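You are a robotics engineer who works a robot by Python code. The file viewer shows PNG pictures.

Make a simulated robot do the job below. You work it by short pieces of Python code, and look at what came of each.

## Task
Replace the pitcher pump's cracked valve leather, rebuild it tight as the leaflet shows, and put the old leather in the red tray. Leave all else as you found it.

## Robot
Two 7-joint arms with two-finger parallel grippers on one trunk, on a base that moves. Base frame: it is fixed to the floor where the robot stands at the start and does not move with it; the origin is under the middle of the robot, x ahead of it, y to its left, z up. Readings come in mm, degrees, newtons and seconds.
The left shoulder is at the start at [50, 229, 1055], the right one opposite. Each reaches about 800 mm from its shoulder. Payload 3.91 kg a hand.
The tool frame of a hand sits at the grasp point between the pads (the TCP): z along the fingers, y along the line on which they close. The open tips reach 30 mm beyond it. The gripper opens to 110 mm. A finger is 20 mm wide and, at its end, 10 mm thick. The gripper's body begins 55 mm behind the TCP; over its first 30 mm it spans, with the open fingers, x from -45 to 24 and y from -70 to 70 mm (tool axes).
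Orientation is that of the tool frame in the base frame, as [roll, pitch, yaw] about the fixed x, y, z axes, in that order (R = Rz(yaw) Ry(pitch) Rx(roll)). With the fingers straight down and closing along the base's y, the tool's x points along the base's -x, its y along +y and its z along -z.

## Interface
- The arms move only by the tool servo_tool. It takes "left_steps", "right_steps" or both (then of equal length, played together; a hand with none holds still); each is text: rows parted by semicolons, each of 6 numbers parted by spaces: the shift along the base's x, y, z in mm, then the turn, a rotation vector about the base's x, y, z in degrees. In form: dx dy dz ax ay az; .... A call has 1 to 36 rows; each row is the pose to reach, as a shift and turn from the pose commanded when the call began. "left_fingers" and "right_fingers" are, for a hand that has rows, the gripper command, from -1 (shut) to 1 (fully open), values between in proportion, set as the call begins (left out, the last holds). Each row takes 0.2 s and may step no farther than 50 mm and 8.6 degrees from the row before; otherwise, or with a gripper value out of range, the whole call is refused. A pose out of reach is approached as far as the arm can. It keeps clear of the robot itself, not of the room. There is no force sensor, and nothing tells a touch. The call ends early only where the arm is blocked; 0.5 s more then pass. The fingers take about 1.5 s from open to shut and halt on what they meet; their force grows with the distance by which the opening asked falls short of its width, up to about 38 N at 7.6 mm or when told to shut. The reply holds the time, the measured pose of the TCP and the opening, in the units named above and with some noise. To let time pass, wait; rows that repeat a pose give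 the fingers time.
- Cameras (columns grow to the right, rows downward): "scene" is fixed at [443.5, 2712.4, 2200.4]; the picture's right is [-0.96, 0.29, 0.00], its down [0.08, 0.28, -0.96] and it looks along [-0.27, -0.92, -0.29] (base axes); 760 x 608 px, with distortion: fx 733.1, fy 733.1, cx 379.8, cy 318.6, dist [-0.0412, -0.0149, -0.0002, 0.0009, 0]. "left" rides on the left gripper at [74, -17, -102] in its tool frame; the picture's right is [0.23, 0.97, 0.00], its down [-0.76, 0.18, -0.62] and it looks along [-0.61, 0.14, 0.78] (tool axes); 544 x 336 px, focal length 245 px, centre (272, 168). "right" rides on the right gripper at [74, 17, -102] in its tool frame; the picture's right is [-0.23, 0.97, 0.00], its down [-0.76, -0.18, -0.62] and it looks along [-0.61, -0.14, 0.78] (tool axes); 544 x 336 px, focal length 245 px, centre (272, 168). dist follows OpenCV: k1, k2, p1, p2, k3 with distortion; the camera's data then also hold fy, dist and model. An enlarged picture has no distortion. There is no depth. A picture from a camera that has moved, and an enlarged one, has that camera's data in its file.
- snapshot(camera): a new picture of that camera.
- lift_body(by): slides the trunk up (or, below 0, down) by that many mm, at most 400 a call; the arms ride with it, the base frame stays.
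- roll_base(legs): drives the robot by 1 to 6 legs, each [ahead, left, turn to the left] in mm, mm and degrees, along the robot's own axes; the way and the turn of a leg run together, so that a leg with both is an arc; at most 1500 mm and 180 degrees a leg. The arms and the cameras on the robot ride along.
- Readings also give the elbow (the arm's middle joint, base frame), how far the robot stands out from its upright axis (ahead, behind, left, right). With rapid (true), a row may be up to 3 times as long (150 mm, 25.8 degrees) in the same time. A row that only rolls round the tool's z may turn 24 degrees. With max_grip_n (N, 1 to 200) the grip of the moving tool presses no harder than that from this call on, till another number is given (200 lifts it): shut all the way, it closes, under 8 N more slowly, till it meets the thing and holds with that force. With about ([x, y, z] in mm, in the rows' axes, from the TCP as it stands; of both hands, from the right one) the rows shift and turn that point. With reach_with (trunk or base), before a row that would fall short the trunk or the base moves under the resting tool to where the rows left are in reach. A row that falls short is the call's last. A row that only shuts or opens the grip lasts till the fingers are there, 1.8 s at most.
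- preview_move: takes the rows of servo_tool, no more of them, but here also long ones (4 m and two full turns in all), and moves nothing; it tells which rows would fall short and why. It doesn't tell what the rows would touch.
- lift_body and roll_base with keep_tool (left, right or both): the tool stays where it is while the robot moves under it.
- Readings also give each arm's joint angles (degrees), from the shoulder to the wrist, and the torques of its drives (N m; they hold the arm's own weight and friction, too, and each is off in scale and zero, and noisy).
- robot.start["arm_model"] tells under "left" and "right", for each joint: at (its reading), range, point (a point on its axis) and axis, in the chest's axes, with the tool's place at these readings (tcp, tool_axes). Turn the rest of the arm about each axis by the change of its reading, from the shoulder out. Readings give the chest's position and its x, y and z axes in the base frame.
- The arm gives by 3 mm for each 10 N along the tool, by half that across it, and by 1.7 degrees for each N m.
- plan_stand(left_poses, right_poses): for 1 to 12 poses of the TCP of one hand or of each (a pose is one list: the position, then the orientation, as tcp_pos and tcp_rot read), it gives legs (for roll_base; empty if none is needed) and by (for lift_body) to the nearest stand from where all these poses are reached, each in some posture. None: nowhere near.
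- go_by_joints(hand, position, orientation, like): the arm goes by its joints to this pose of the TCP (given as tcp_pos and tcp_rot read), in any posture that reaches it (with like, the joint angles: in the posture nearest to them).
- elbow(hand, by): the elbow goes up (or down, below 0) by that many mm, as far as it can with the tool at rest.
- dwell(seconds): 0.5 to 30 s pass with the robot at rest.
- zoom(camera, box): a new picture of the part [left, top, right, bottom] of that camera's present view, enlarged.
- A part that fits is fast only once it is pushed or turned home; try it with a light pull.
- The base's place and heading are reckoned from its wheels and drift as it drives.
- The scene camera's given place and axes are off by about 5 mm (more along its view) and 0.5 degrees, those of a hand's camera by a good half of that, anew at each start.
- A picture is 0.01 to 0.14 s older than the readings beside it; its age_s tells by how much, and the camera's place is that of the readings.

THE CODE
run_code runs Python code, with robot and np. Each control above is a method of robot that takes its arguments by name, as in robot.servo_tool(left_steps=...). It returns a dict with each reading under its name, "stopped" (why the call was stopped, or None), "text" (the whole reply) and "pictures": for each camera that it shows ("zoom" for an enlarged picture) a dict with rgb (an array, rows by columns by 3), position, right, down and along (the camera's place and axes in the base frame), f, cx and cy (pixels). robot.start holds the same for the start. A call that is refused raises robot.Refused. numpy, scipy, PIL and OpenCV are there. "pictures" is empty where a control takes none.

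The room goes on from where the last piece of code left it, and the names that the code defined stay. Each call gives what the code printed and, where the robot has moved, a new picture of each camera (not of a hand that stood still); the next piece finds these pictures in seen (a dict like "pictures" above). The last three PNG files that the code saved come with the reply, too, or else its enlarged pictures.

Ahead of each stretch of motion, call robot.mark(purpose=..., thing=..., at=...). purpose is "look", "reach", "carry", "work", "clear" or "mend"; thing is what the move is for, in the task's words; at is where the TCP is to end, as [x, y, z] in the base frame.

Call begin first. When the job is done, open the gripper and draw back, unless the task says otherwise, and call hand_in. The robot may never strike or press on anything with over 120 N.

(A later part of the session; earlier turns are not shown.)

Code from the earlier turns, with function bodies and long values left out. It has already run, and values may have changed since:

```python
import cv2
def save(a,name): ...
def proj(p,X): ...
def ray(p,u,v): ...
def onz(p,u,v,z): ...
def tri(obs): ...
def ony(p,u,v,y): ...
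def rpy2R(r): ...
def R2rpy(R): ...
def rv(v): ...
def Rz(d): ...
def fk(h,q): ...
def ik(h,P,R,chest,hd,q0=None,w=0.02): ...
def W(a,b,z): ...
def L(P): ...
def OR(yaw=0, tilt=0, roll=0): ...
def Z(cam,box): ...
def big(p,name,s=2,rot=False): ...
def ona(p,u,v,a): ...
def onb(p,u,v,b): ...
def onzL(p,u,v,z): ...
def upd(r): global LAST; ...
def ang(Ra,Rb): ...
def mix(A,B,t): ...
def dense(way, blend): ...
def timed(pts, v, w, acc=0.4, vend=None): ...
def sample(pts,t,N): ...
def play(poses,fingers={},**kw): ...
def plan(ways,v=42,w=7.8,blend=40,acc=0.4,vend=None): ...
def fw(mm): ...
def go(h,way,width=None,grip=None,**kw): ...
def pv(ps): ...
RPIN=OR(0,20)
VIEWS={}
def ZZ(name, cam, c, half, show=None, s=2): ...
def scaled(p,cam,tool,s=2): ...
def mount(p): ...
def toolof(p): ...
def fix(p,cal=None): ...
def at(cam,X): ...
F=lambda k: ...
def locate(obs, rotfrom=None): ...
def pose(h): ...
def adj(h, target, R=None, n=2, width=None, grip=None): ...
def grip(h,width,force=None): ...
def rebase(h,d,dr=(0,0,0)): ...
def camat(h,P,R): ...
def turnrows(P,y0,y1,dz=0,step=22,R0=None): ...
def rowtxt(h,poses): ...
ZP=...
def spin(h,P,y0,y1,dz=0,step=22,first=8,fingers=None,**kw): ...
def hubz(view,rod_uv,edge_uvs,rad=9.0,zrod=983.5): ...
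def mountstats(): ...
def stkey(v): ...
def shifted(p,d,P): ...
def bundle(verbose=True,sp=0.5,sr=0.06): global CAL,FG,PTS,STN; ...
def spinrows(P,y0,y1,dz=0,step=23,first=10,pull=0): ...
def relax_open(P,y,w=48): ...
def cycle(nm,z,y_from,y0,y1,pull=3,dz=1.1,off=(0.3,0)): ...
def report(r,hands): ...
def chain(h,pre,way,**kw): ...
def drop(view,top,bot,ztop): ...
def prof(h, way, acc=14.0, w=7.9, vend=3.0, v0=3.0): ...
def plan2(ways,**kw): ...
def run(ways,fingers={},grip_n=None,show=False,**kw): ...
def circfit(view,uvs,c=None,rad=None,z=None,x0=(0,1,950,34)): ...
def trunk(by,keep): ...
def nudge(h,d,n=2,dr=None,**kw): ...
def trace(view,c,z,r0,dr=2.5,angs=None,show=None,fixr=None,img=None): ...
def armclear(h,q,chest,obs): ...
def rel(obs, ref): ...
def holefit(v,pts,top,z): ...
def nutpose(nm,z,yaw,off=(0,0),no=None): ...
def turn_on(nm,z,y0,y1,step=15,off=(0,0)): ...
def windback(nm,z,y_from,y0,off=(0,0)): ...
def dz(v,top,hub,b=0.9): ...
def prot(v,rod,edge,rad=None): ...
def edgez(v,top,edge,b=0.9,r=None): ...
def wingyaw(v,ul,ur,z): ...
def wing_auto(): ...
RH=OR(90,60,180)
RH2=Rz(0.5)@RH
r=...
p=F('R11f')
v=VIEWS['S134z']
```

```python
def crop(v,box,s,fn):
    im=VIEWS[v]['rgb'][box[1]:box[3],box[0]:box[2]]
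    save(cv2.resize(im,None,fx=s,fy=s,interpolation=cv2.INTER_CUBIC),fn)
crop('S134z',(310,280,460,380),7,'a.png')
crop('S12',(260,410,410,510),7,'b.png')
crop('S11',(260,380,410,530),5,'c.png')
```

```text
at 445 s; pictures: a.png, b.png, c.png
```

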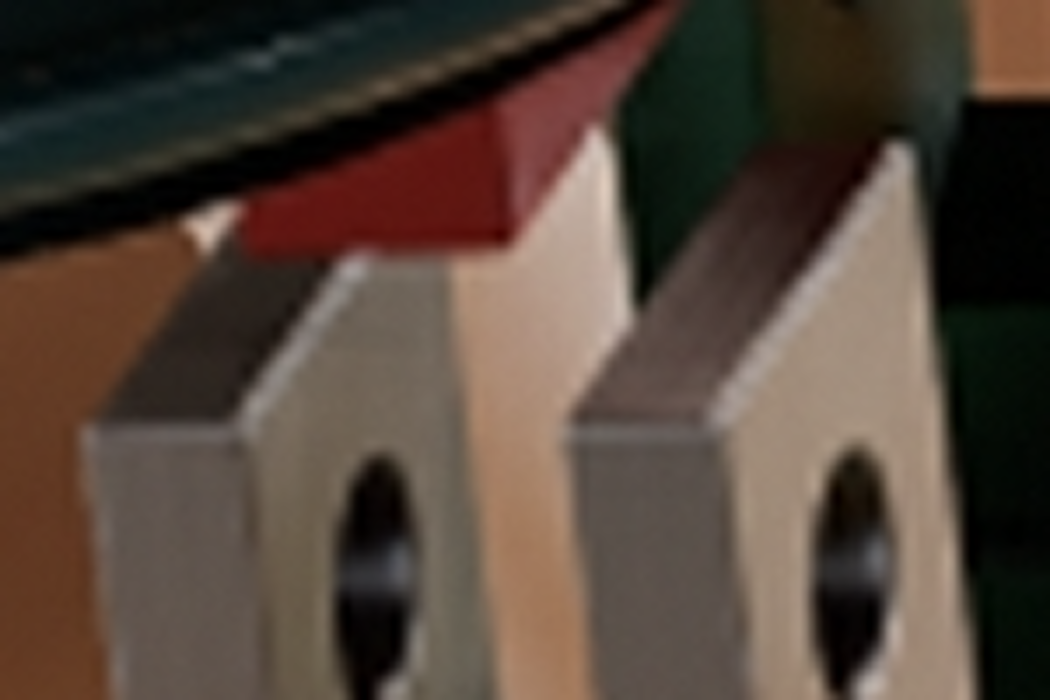

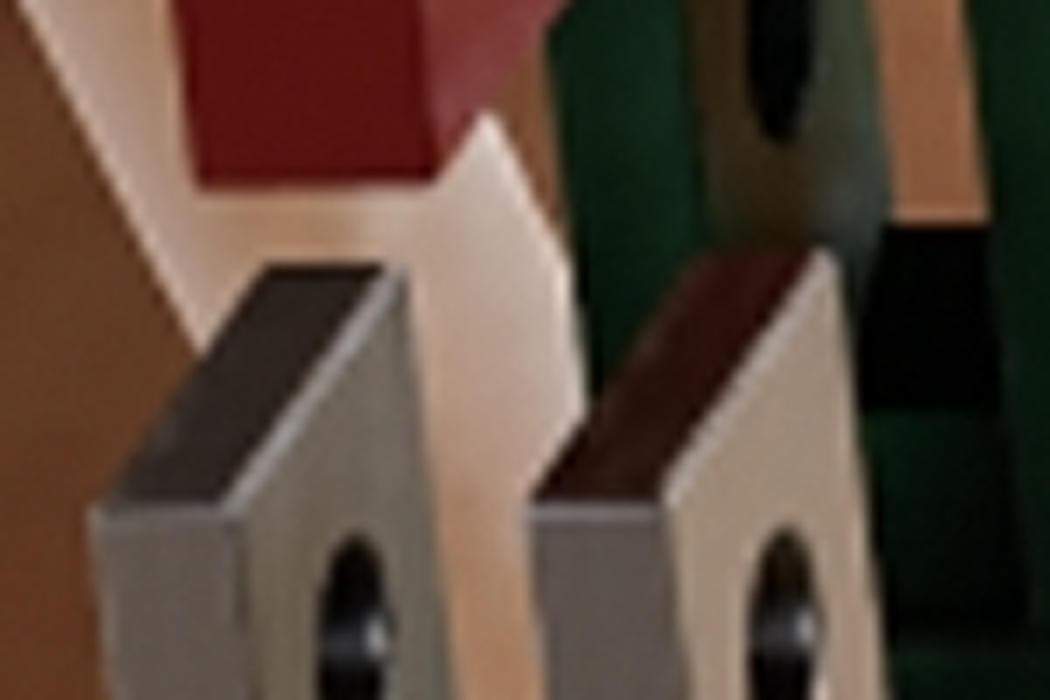

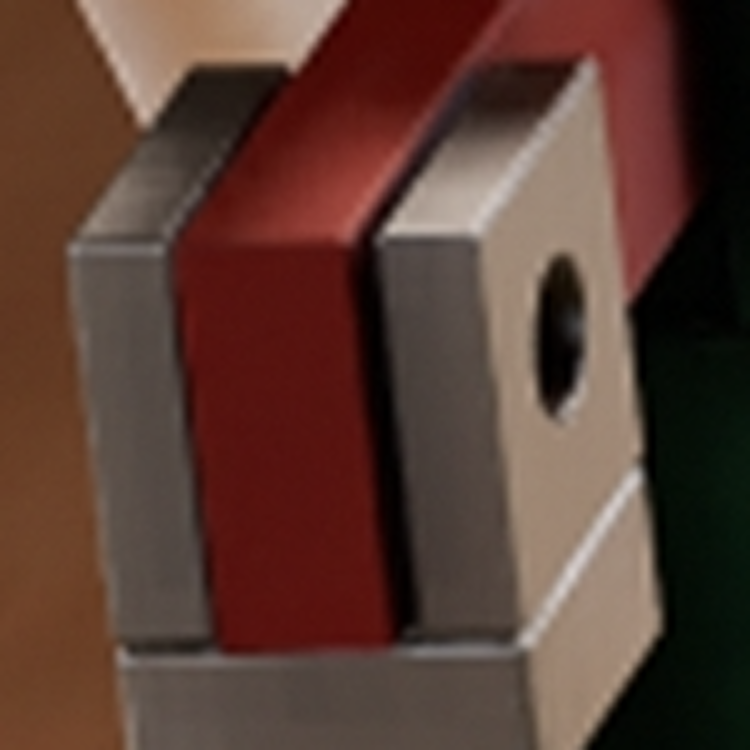

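```python
r=play({'right':[(W(0.0,-70.5,z),RH2) for z in (1119,1116,1113,1110)]})
ZZ('S135z','scene',(134.5,415),10,'a.png',1)
crop('S135z',(310,250,530,400),5,'b.png')
ZP('L135f','left',(-5,-50,1035),50,'c.png')
```

```text
right at [-0.59, -72.36, 1109.12] err [-0.59, -1.86, -0.88] [0.1, 0.26, -0.16] w 9.6 q [76, 48, -83, 111, -61, 40, -47] tq [12.42, -0.09, 8.43, 1.35, 0.82, -1.13, -0.2] t 445.9 cz 1256.7
at 446 s; pictures: scene, right, a.png, b.png, c.png
```

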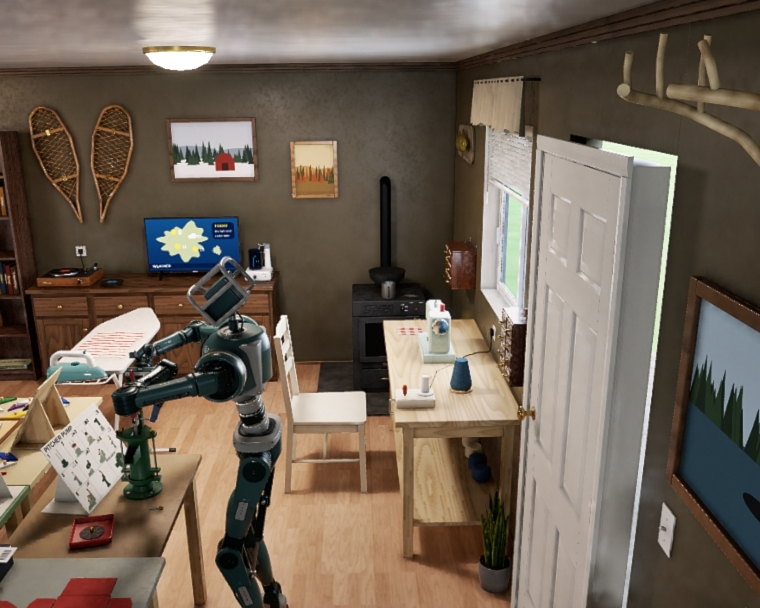

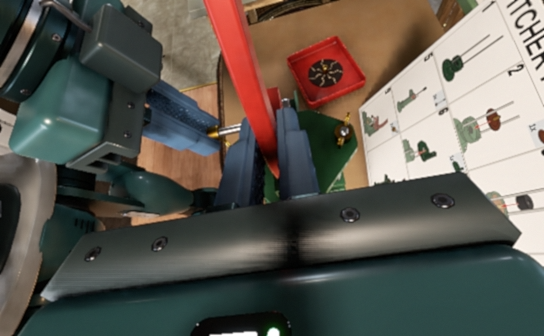

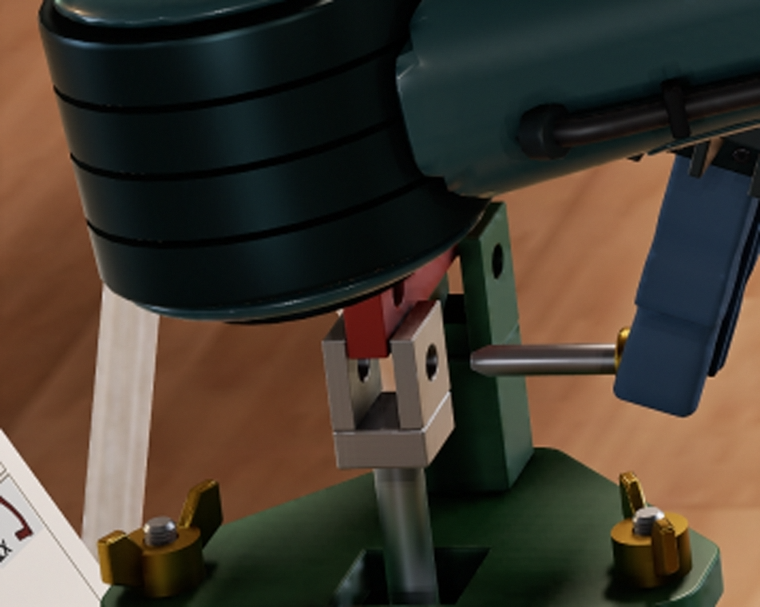

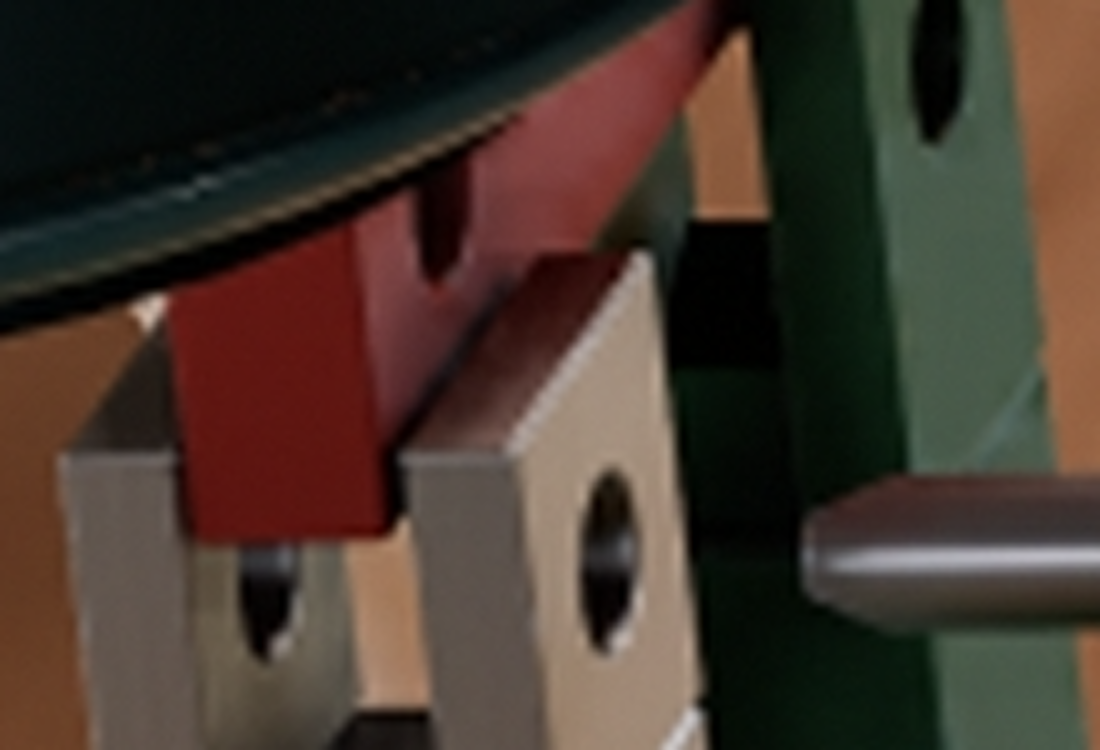

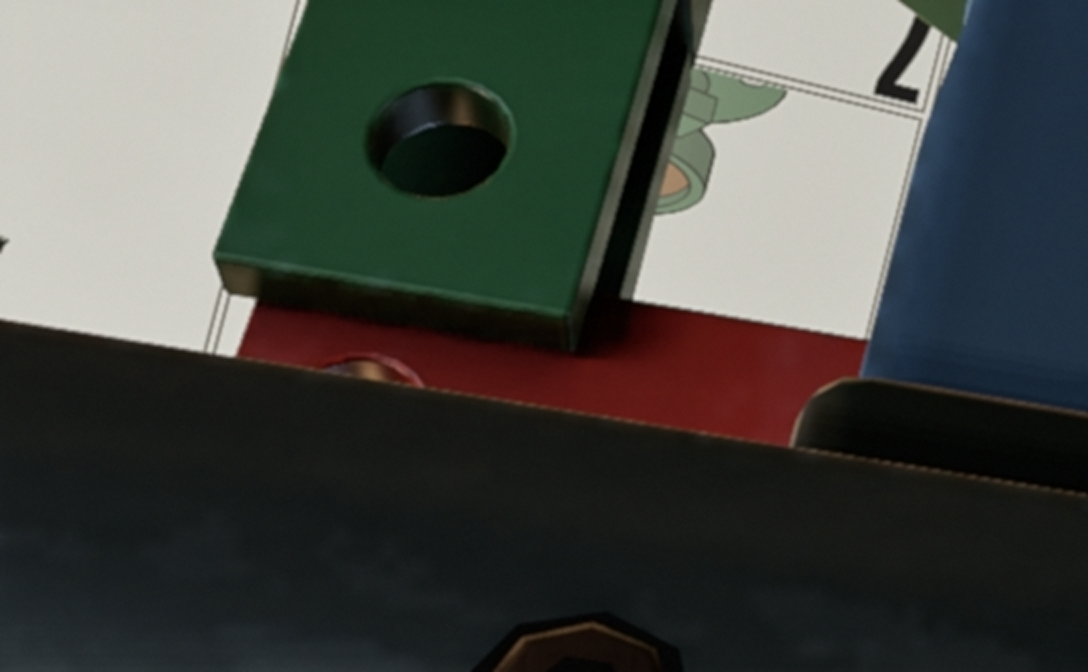

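```python
p=F('L135f')
print('bearer back corner',ona(p,216,257,-11.2),'front corner',ona(p,573,316,-11.2),'hole',ona(p,441,138,-11.2))
print('handle back edge',ona(p,258,300,-4.8),ona(p,238,356,-4.8),'bottom',ona(p,700,310,-4.8),'hole top',ona(p,372,353,-4.8))
```

```text
bearer back corner [ -11.2  -71.2 1036.2] front corner [ -11.2  -47.4 1036. ] hole [ -11.2  -59.6 1024.1]
handle back edge [  -4.8  -69.6 1035.9] [  -4.8  -69.5 1040.3] bottom [  -4.8  -40.1 1030.9] hole top [  -4.8  -61.1 1038.4]
at 446 s; pictures: none, as the robot has not moved
```

```python
r=play({'right':[(W(0.0,-70.6,z),RH2) for z in (1106,1101,1096,1092,1089.5,1087.5)]})
ZZ('S136z','scene',(134.5,415),10,'a.png',1)
ZP('L136f','left',(-5,-50,1028),50,'c.png')
ZZ('R136h','right',(272,140),70,'b.png')
```

```text
right at [0.8, -71.41, 1089.29] err [0.8, -0.81, 1.79] [0.31, 0.19, -0.1] w 9.6 q [74, 47, -84, 110, -61, 39, -49] tq [10.93, 0.65, 6.76, 0.97, 0.32, -0.87, -0.19] t 447.2 cz 1256.8
at 447 s; pictures: scene, right, a.png, c.png, b.png
```

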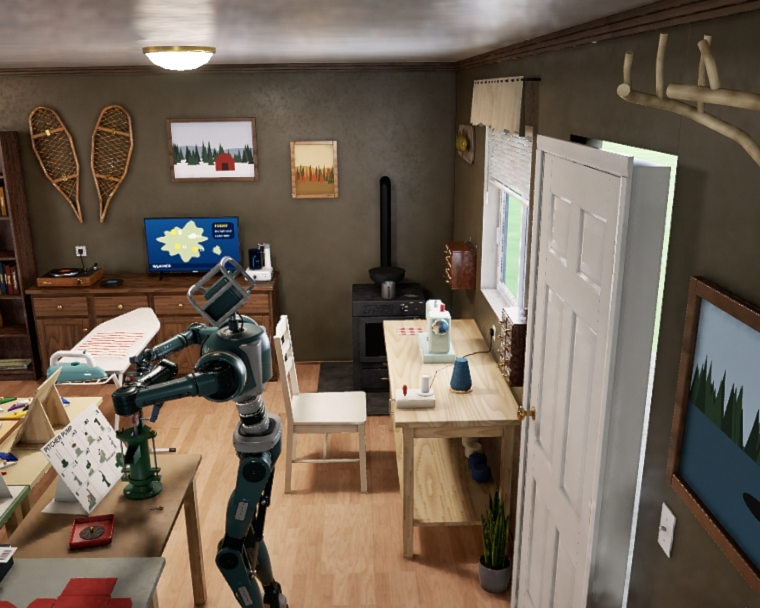

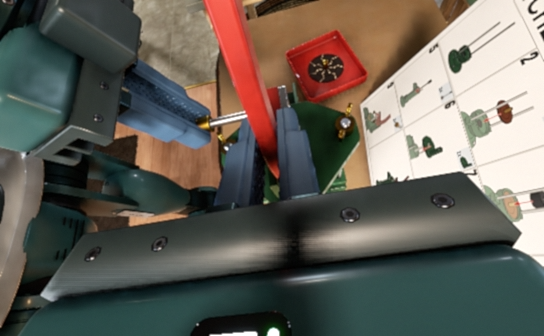

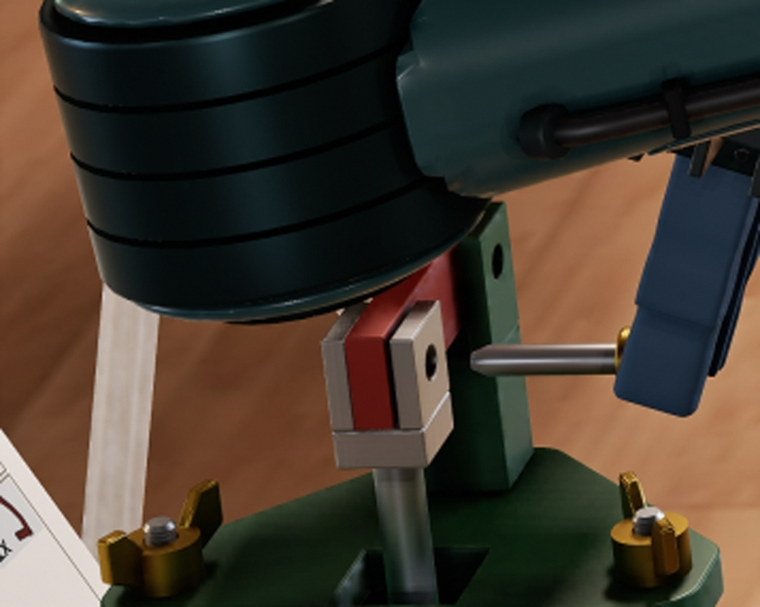

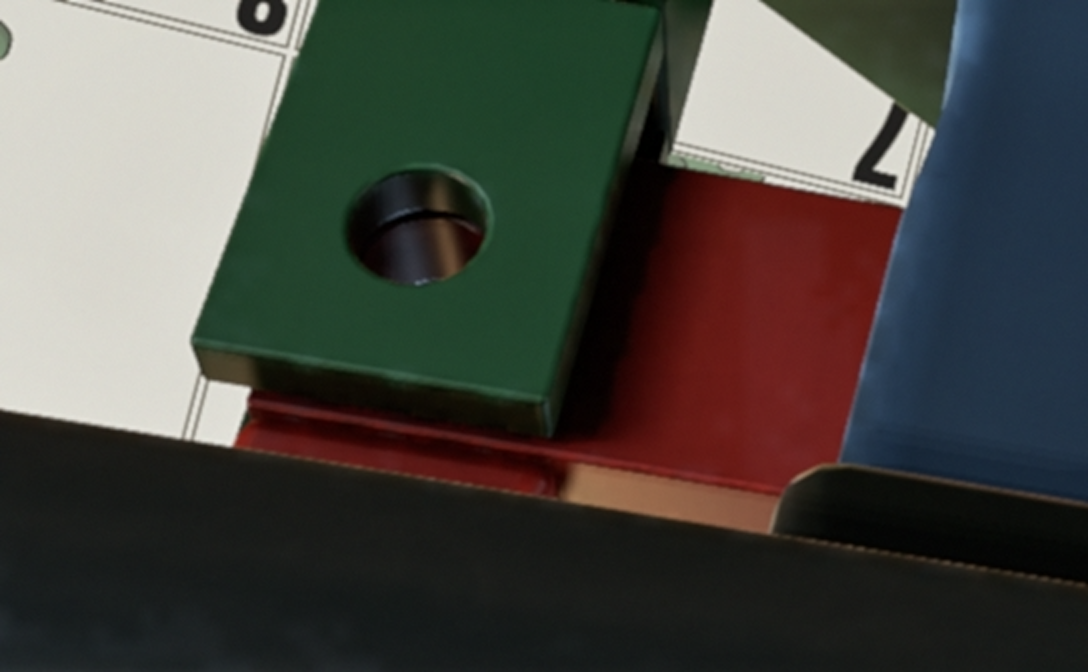

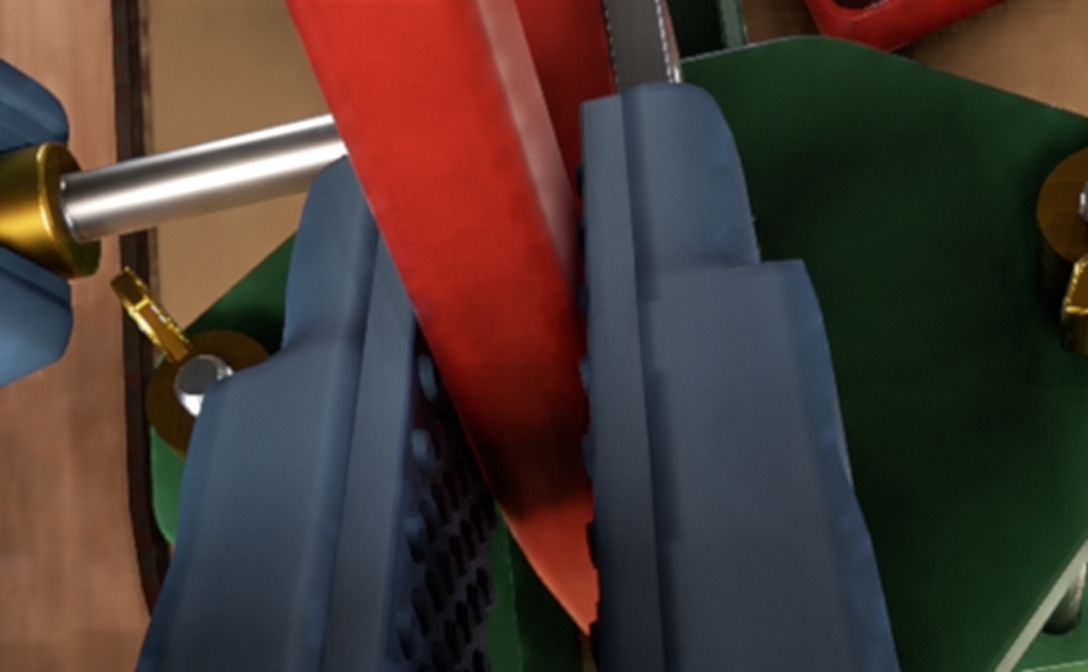

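```python
robot.mark(purpose='clear',thing='handle',at=W(0,-190,1150).round(0).tolist())
r=play({'right':[(W(0.0,-70.6,1089),RH2)]*3},{'right':fw(40)})
r=run({'right':[(W(0,-190,1150),RH,30,0)]},acc=8,v0=6,vend=4,show=True)
ZP('R137a','right',(-25,0,1025),60,'a.png')
ZZ('S137z','scene',(134.5,415),10,'b.png',1)
ZZ('L137f','left',(272,165),50,'c.png')
```

```text
right at [-0.33, -70.35, 1088.63] err [-0.33, 0.25, -0.37] [-0.2, 0.19, -0.04] w 39.9 q [74, 47, -84, 110, -62, 39, -48] tq [11.18, 0.59, 6.71, 1.75, 0.4, -0.78, -0.17] t 447.9 cz 1256.7
right [[0, -77, 1092], [0, -90, 1099], [0, -110, 1109], [0, -136, 1122], [0, -159, 1134], [0, -176, 1143], [0, -186, 1148], [0, -190, 1150]]
right at [-1.97, -189.52, 1148.9] err [-1.97, 0.48, -1.1] [-0.08, 0.11, -0.11] w 39.9 q [76, 65, -76, 111, -46, 55, -60] tq [10.05, 0.83, 6.6, 0.62, 0.58, -0.61, -0.11] t 450.0 cz 1261.6
at 450 s; pictures: scene, right, a.png, b.png, c.png
```

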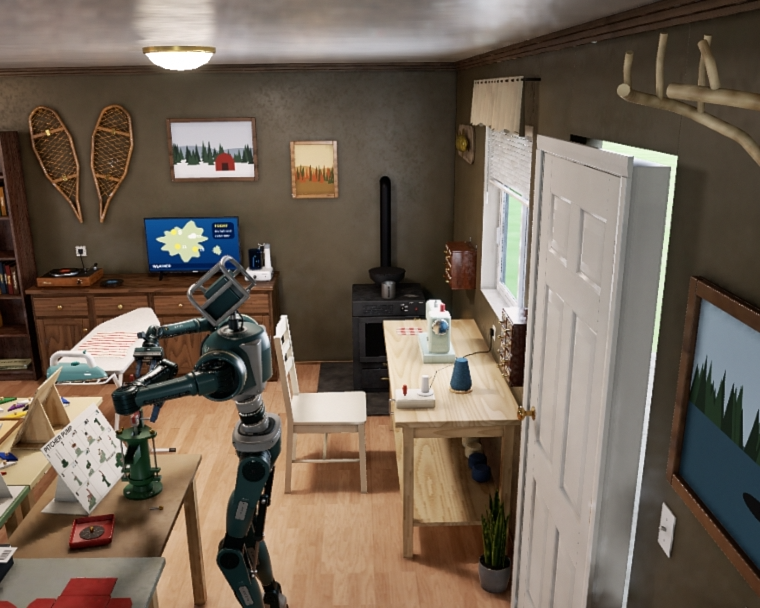

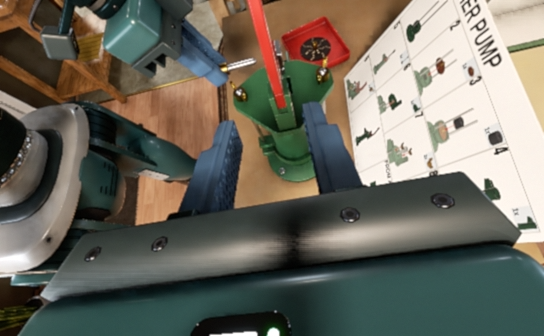

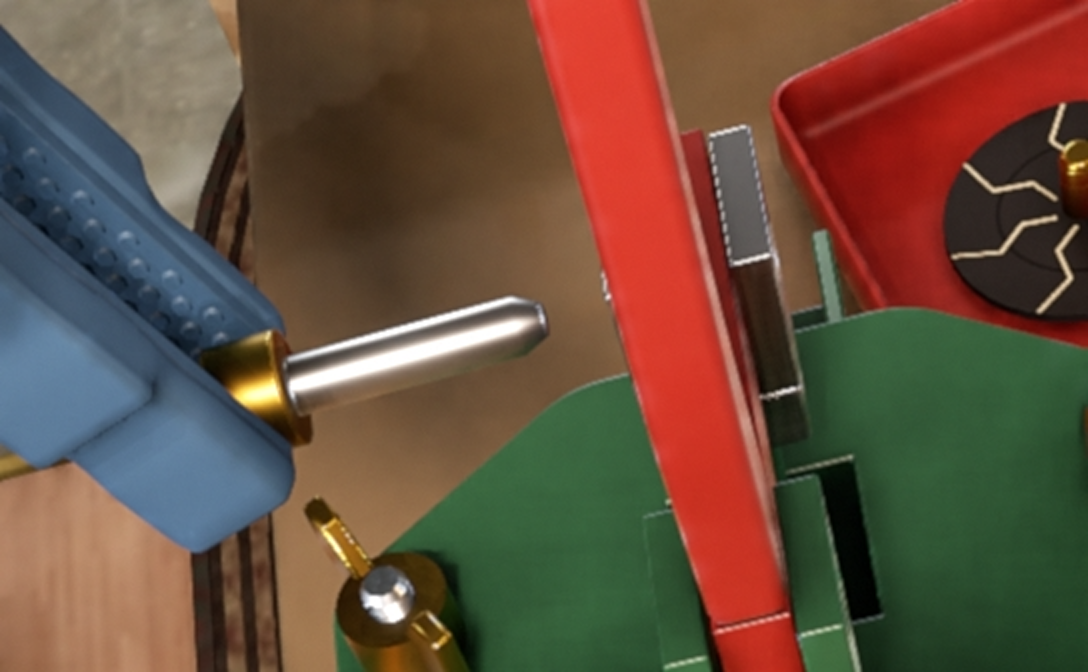

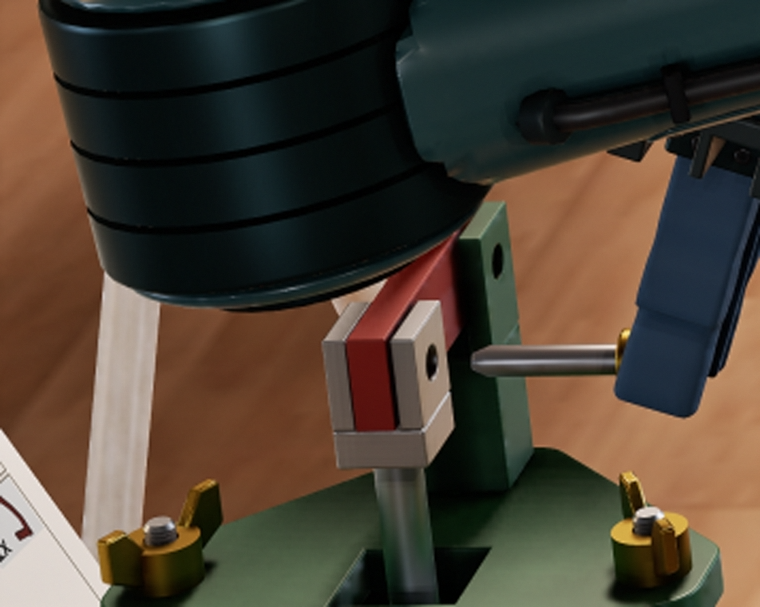

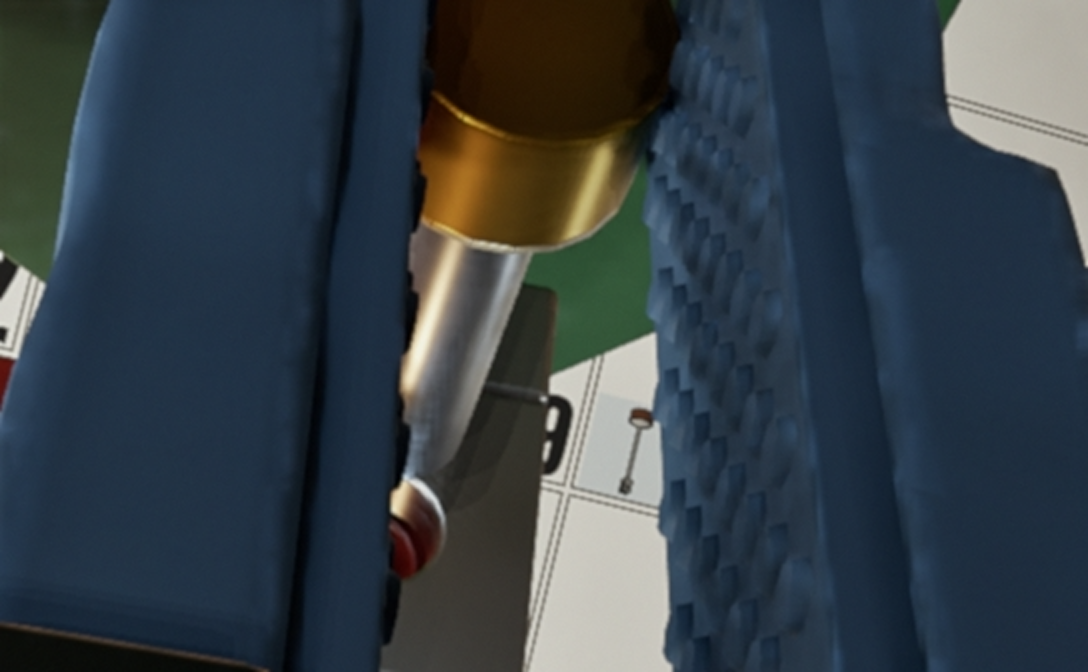

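```python
p=F('L137f')
print('seam corner',ona(p,546,400,-12.1),'hole right edge',ona(p,446,522,-12.1),ona(p,420,480,-12.1),ona(p,410,576,-12.1))
print('pin right edge',[onzL(p,u,v,1024.6).round(1) for u,v in ((531,258),(455,452))])
# triangulate the pin's tip and root, and the fork's corner, from scene and right views, relative to the far cheek's top corner
ref=(11,-10.7,1037)
obs=lambda s,r:rel([('S137z',s,(349,301)),('R137a',r,(771,256))],ref)
print('tip',obs((472,362),(543,322)));print('root',obs((618,359),(297,385)))
pS=F('S137z');d=proj(pS,W(*ref))[0]-np.array((349,301))
print('hole by scene',ona(pS,432.5+d[0],361+d[1],-12.1), onb(pS,432.5+d[0],361+d[1],1.3))
print(L(pose('left')[0]))
```

```text
seam corner [ -12.1   13.2 1010.9] hole right edge [ -12.1    6.6 1022.9] [ -12.1    4.3 1019.8] [ -12.1    4.4 1027.9]
pin right edge [array([ -50.8,    4.9, 1024.6]), array([ -25.5,    4.9, 1024.6])]
tip (array([ -22.3,    0.5, 1024.8]), [array([ 0.5, -0.1]), array([ 1.3, -0.8])])
root (array([ -59.1,    0.2, 1025.1]), [array([ 0.4, -0.2]), array([ 1.2, -0.6])])
hole by scene [ -12.1    0.4 1025.2] [ -12.4    1.3 1025.6]
[ -82.1    0.8 1045.6]
at 450 s; pictures: none, as the robot has not moved
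```

```python
robot.mark(purpose='work',thing='pin',at=W(-34,0.8,1046.4).round(0).tolist())
r=play({'left':[(W(a,0.8,1046.4),RPIN) for a in (-78,-74,-70,-66,-62,-58)]})
ZP('R138a','right',(-15,0,1025),50,'a.png')
ZZ('S138z','scene',(134.5,415),10,'b.png',1)
```

```text
left at [-57.8, 1.9, 1048.84] err [0.2, 1.1, 2.44] [0.0, 0.13, 0.11] w 14.6 q [84, 26, -92, 127, 64, -93, 100] tq [10.63, 1.74, 6.04, 0.08, -0.4, 0.04, -0.27] t 451.7 cz 1261.5
at 452 s; pictures: scene, left, a.png, b.png
```

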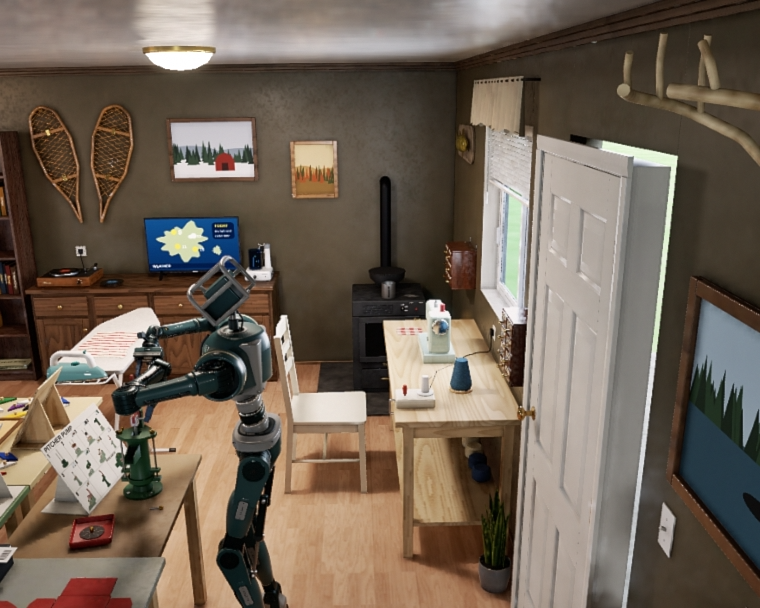

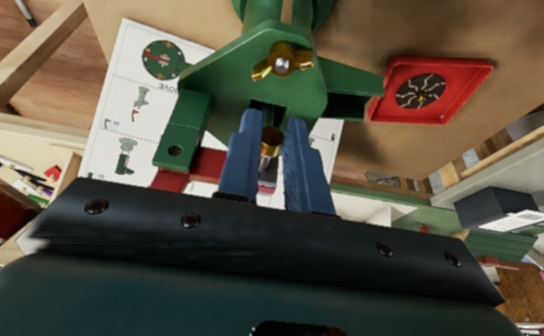

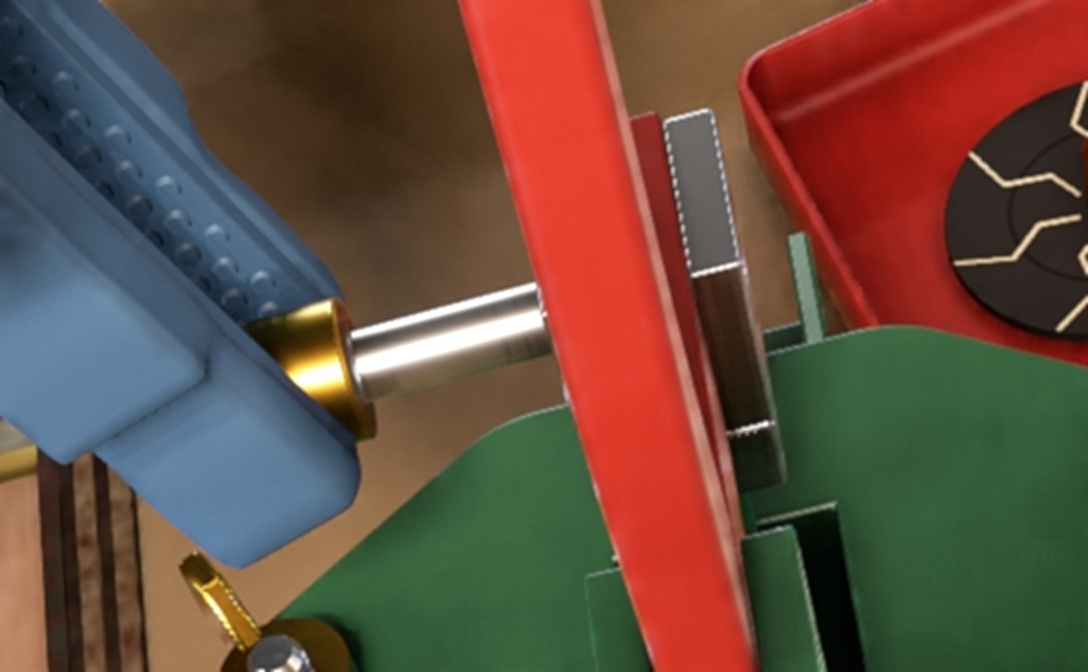

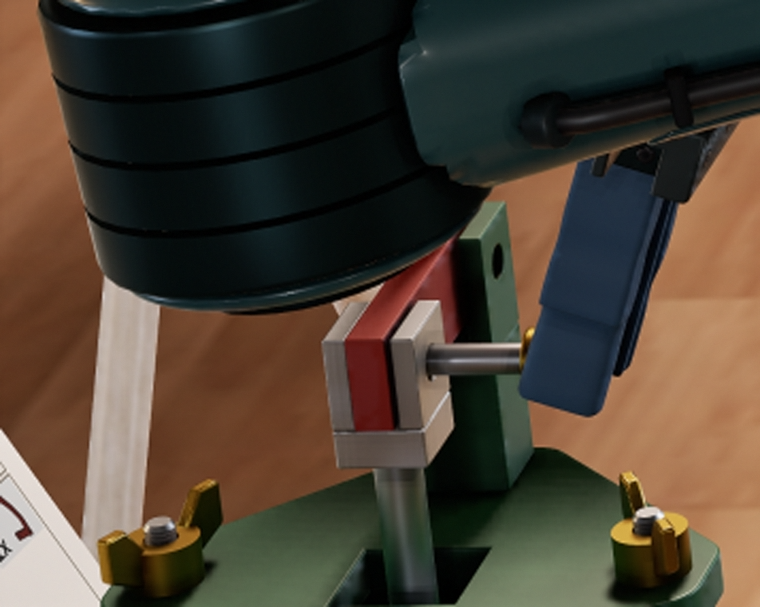

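```python
r=play({'left':[(W(a,0.8,1045.9),RPIN) for a in (-54,-50,-45,-40,-36,-33)]})
ZP('R139a','right',(-5,0,1025),50,'a.png')
ZZ('S139z','scene',(134.5,415),10,'b.png',1)
```

```text
left at [-33.13, 1.36, 1048.75] err [-0.13, 0.56, 2.85] [-0.06, 0.11, 0.05] w 14.6 q [84, 27, -91, 122, 64, -92, 96] tq [11.03, 1.88, 6.51, -0.21, -0.55, 0.05, -0.24] t 453.1 cz 1261.5
at 453 s; pictures: scene, left, a.png, b.png
```

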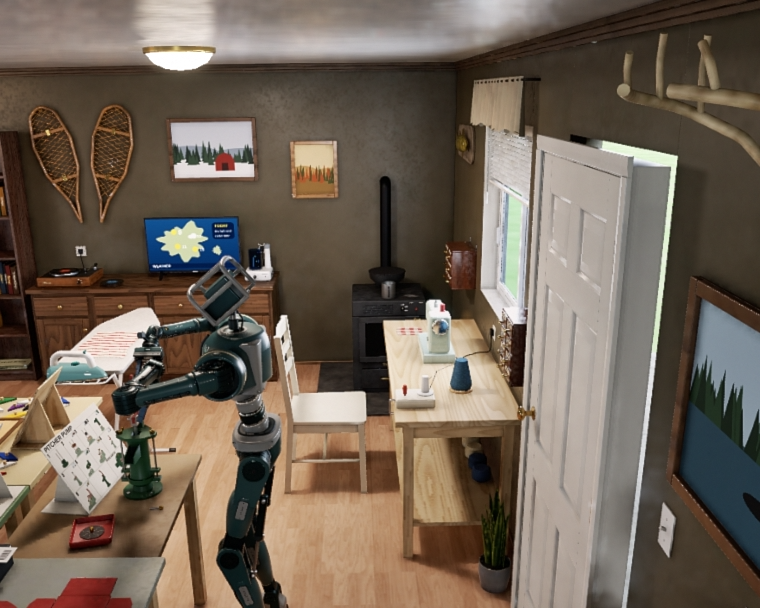

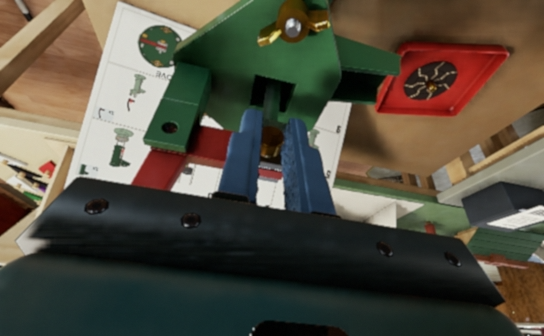

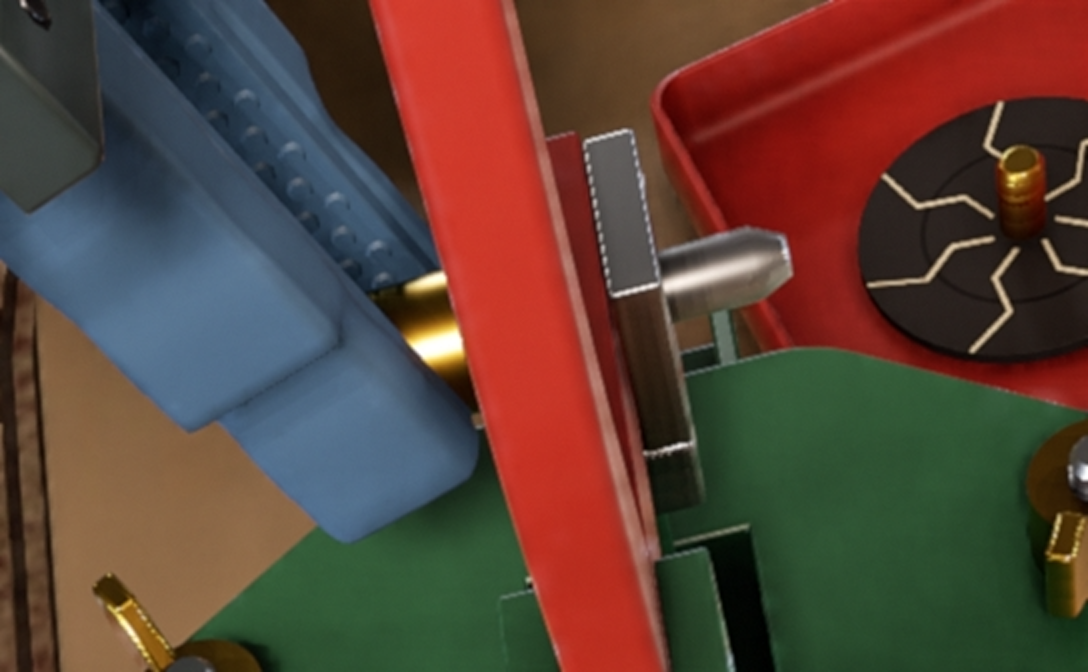

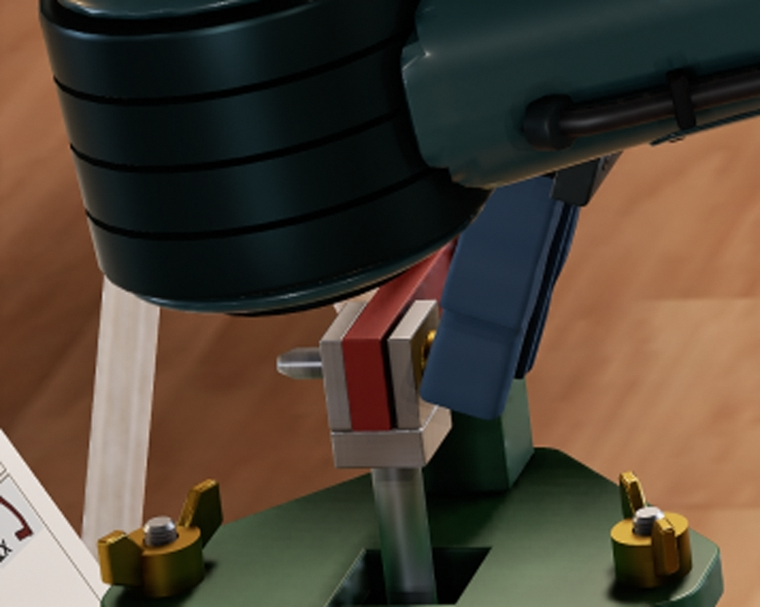

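```python
r=play({'left':[(W(a,0.8,1045.6),RPIN) for a in (-31.5,-30.5)]})
ZP('R140a','right',(-5,0,1025),50,'a.png')
save(VIEWS['R3a']['rgb'],'b.png');save(VIEWS['R4a']['rgb'],'c.png')
for n in ('R2a','R3a','R4a','R5a'):print(n,VIEWS[n]['f'],L(np.array(VIEWS[n]['position'])).round(1))
```

```text
left at [-31.08, 1.73, 1048.8] err [-0.58, 0.93, 3.2] [-0.0, 0.15, 0.07] w 14.6 q [84, 27, -91, 122, 64, -91, 95] tq [11.86, 1.86, 7.09, -0.81, -0.62, -0.02, -0.25] t 453.8 cz 1261.5
R2a 2147.2 [  11.  -244.5 1266.3]
R3a 2936.6 [  10.9 -244.4 1266.4]
R4a 2936.6 [  10.8 -244.4 1266.4]
R5a 2147.2 [  10.8 -244.4 1266.2]
at 454 s; pictures: scene, a.png, b.png, c.png
```

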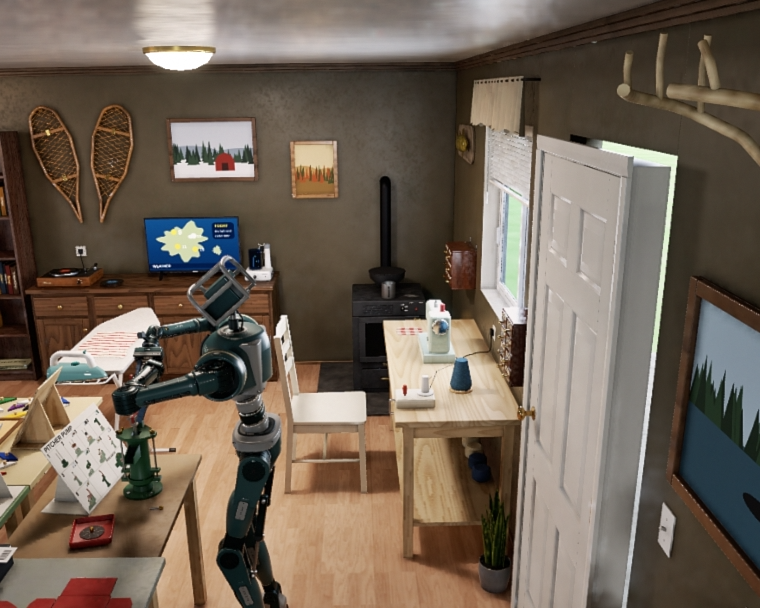

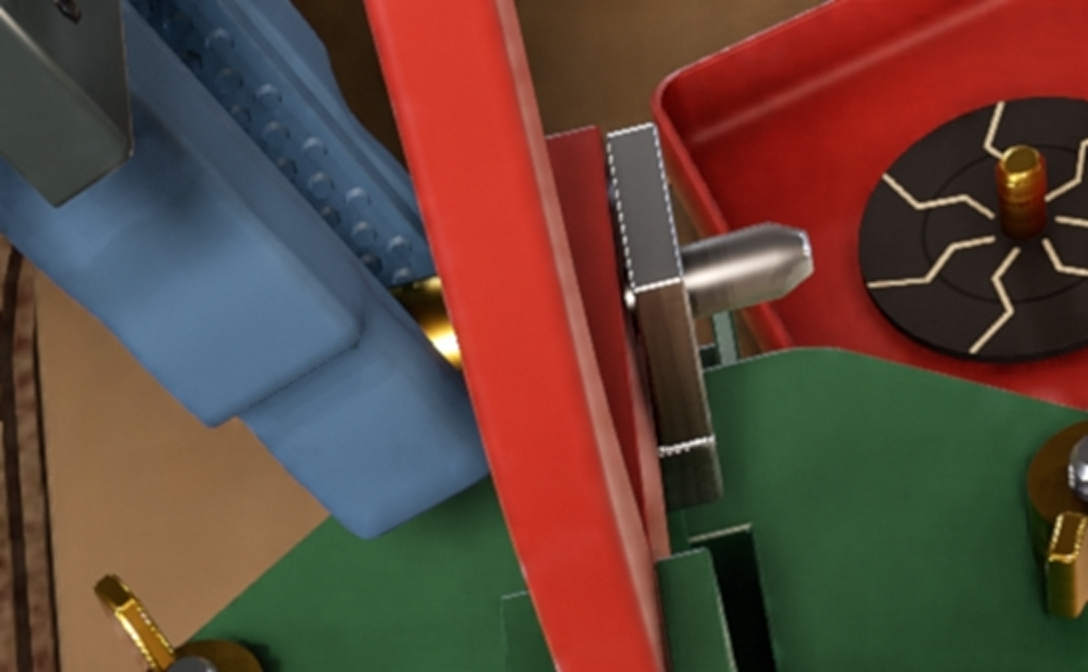

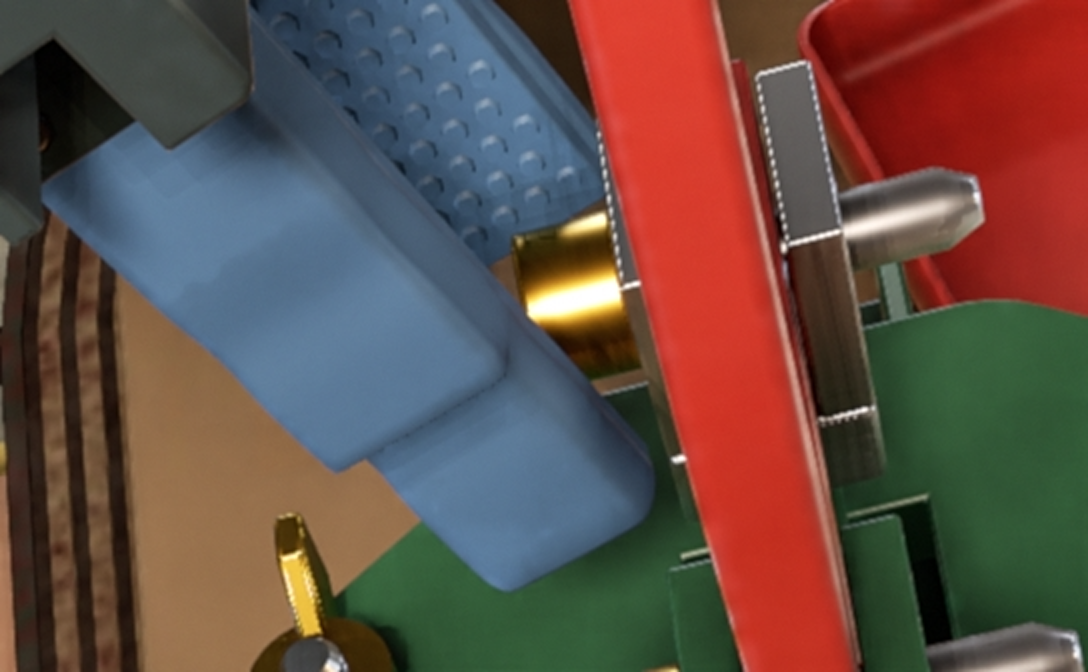

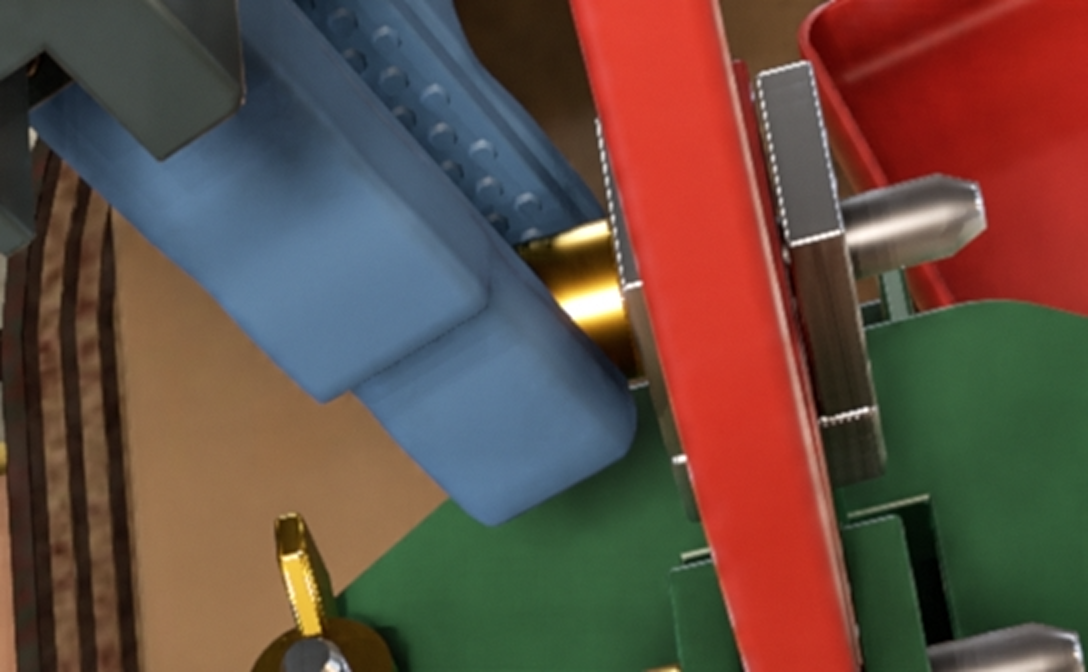

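```python
r=play({'left':[(W(a,0.8,1045.4),RPIN) for a in (-33,-35.5)]})
ZP('R141a','right',(-5,0,1025),50,'a.png')
ZZ('S141z','scene',(134.5,415),10,'b.png',1)
```

```text
left at [-35.42, 1.34, 1046.57] err [0.08, 0.54, 1.17] [-0.03, 0.05, 0.03] w 14.6 q [84, 27, -91, 123, 63, -92, 96] tq [11.36, 1.15, 6.74, 0.04, -0.2, -0.1, -0.2] t 454.5 cz 1261.5
at 455 s; pictures: scene, left, a.png, b.png
```

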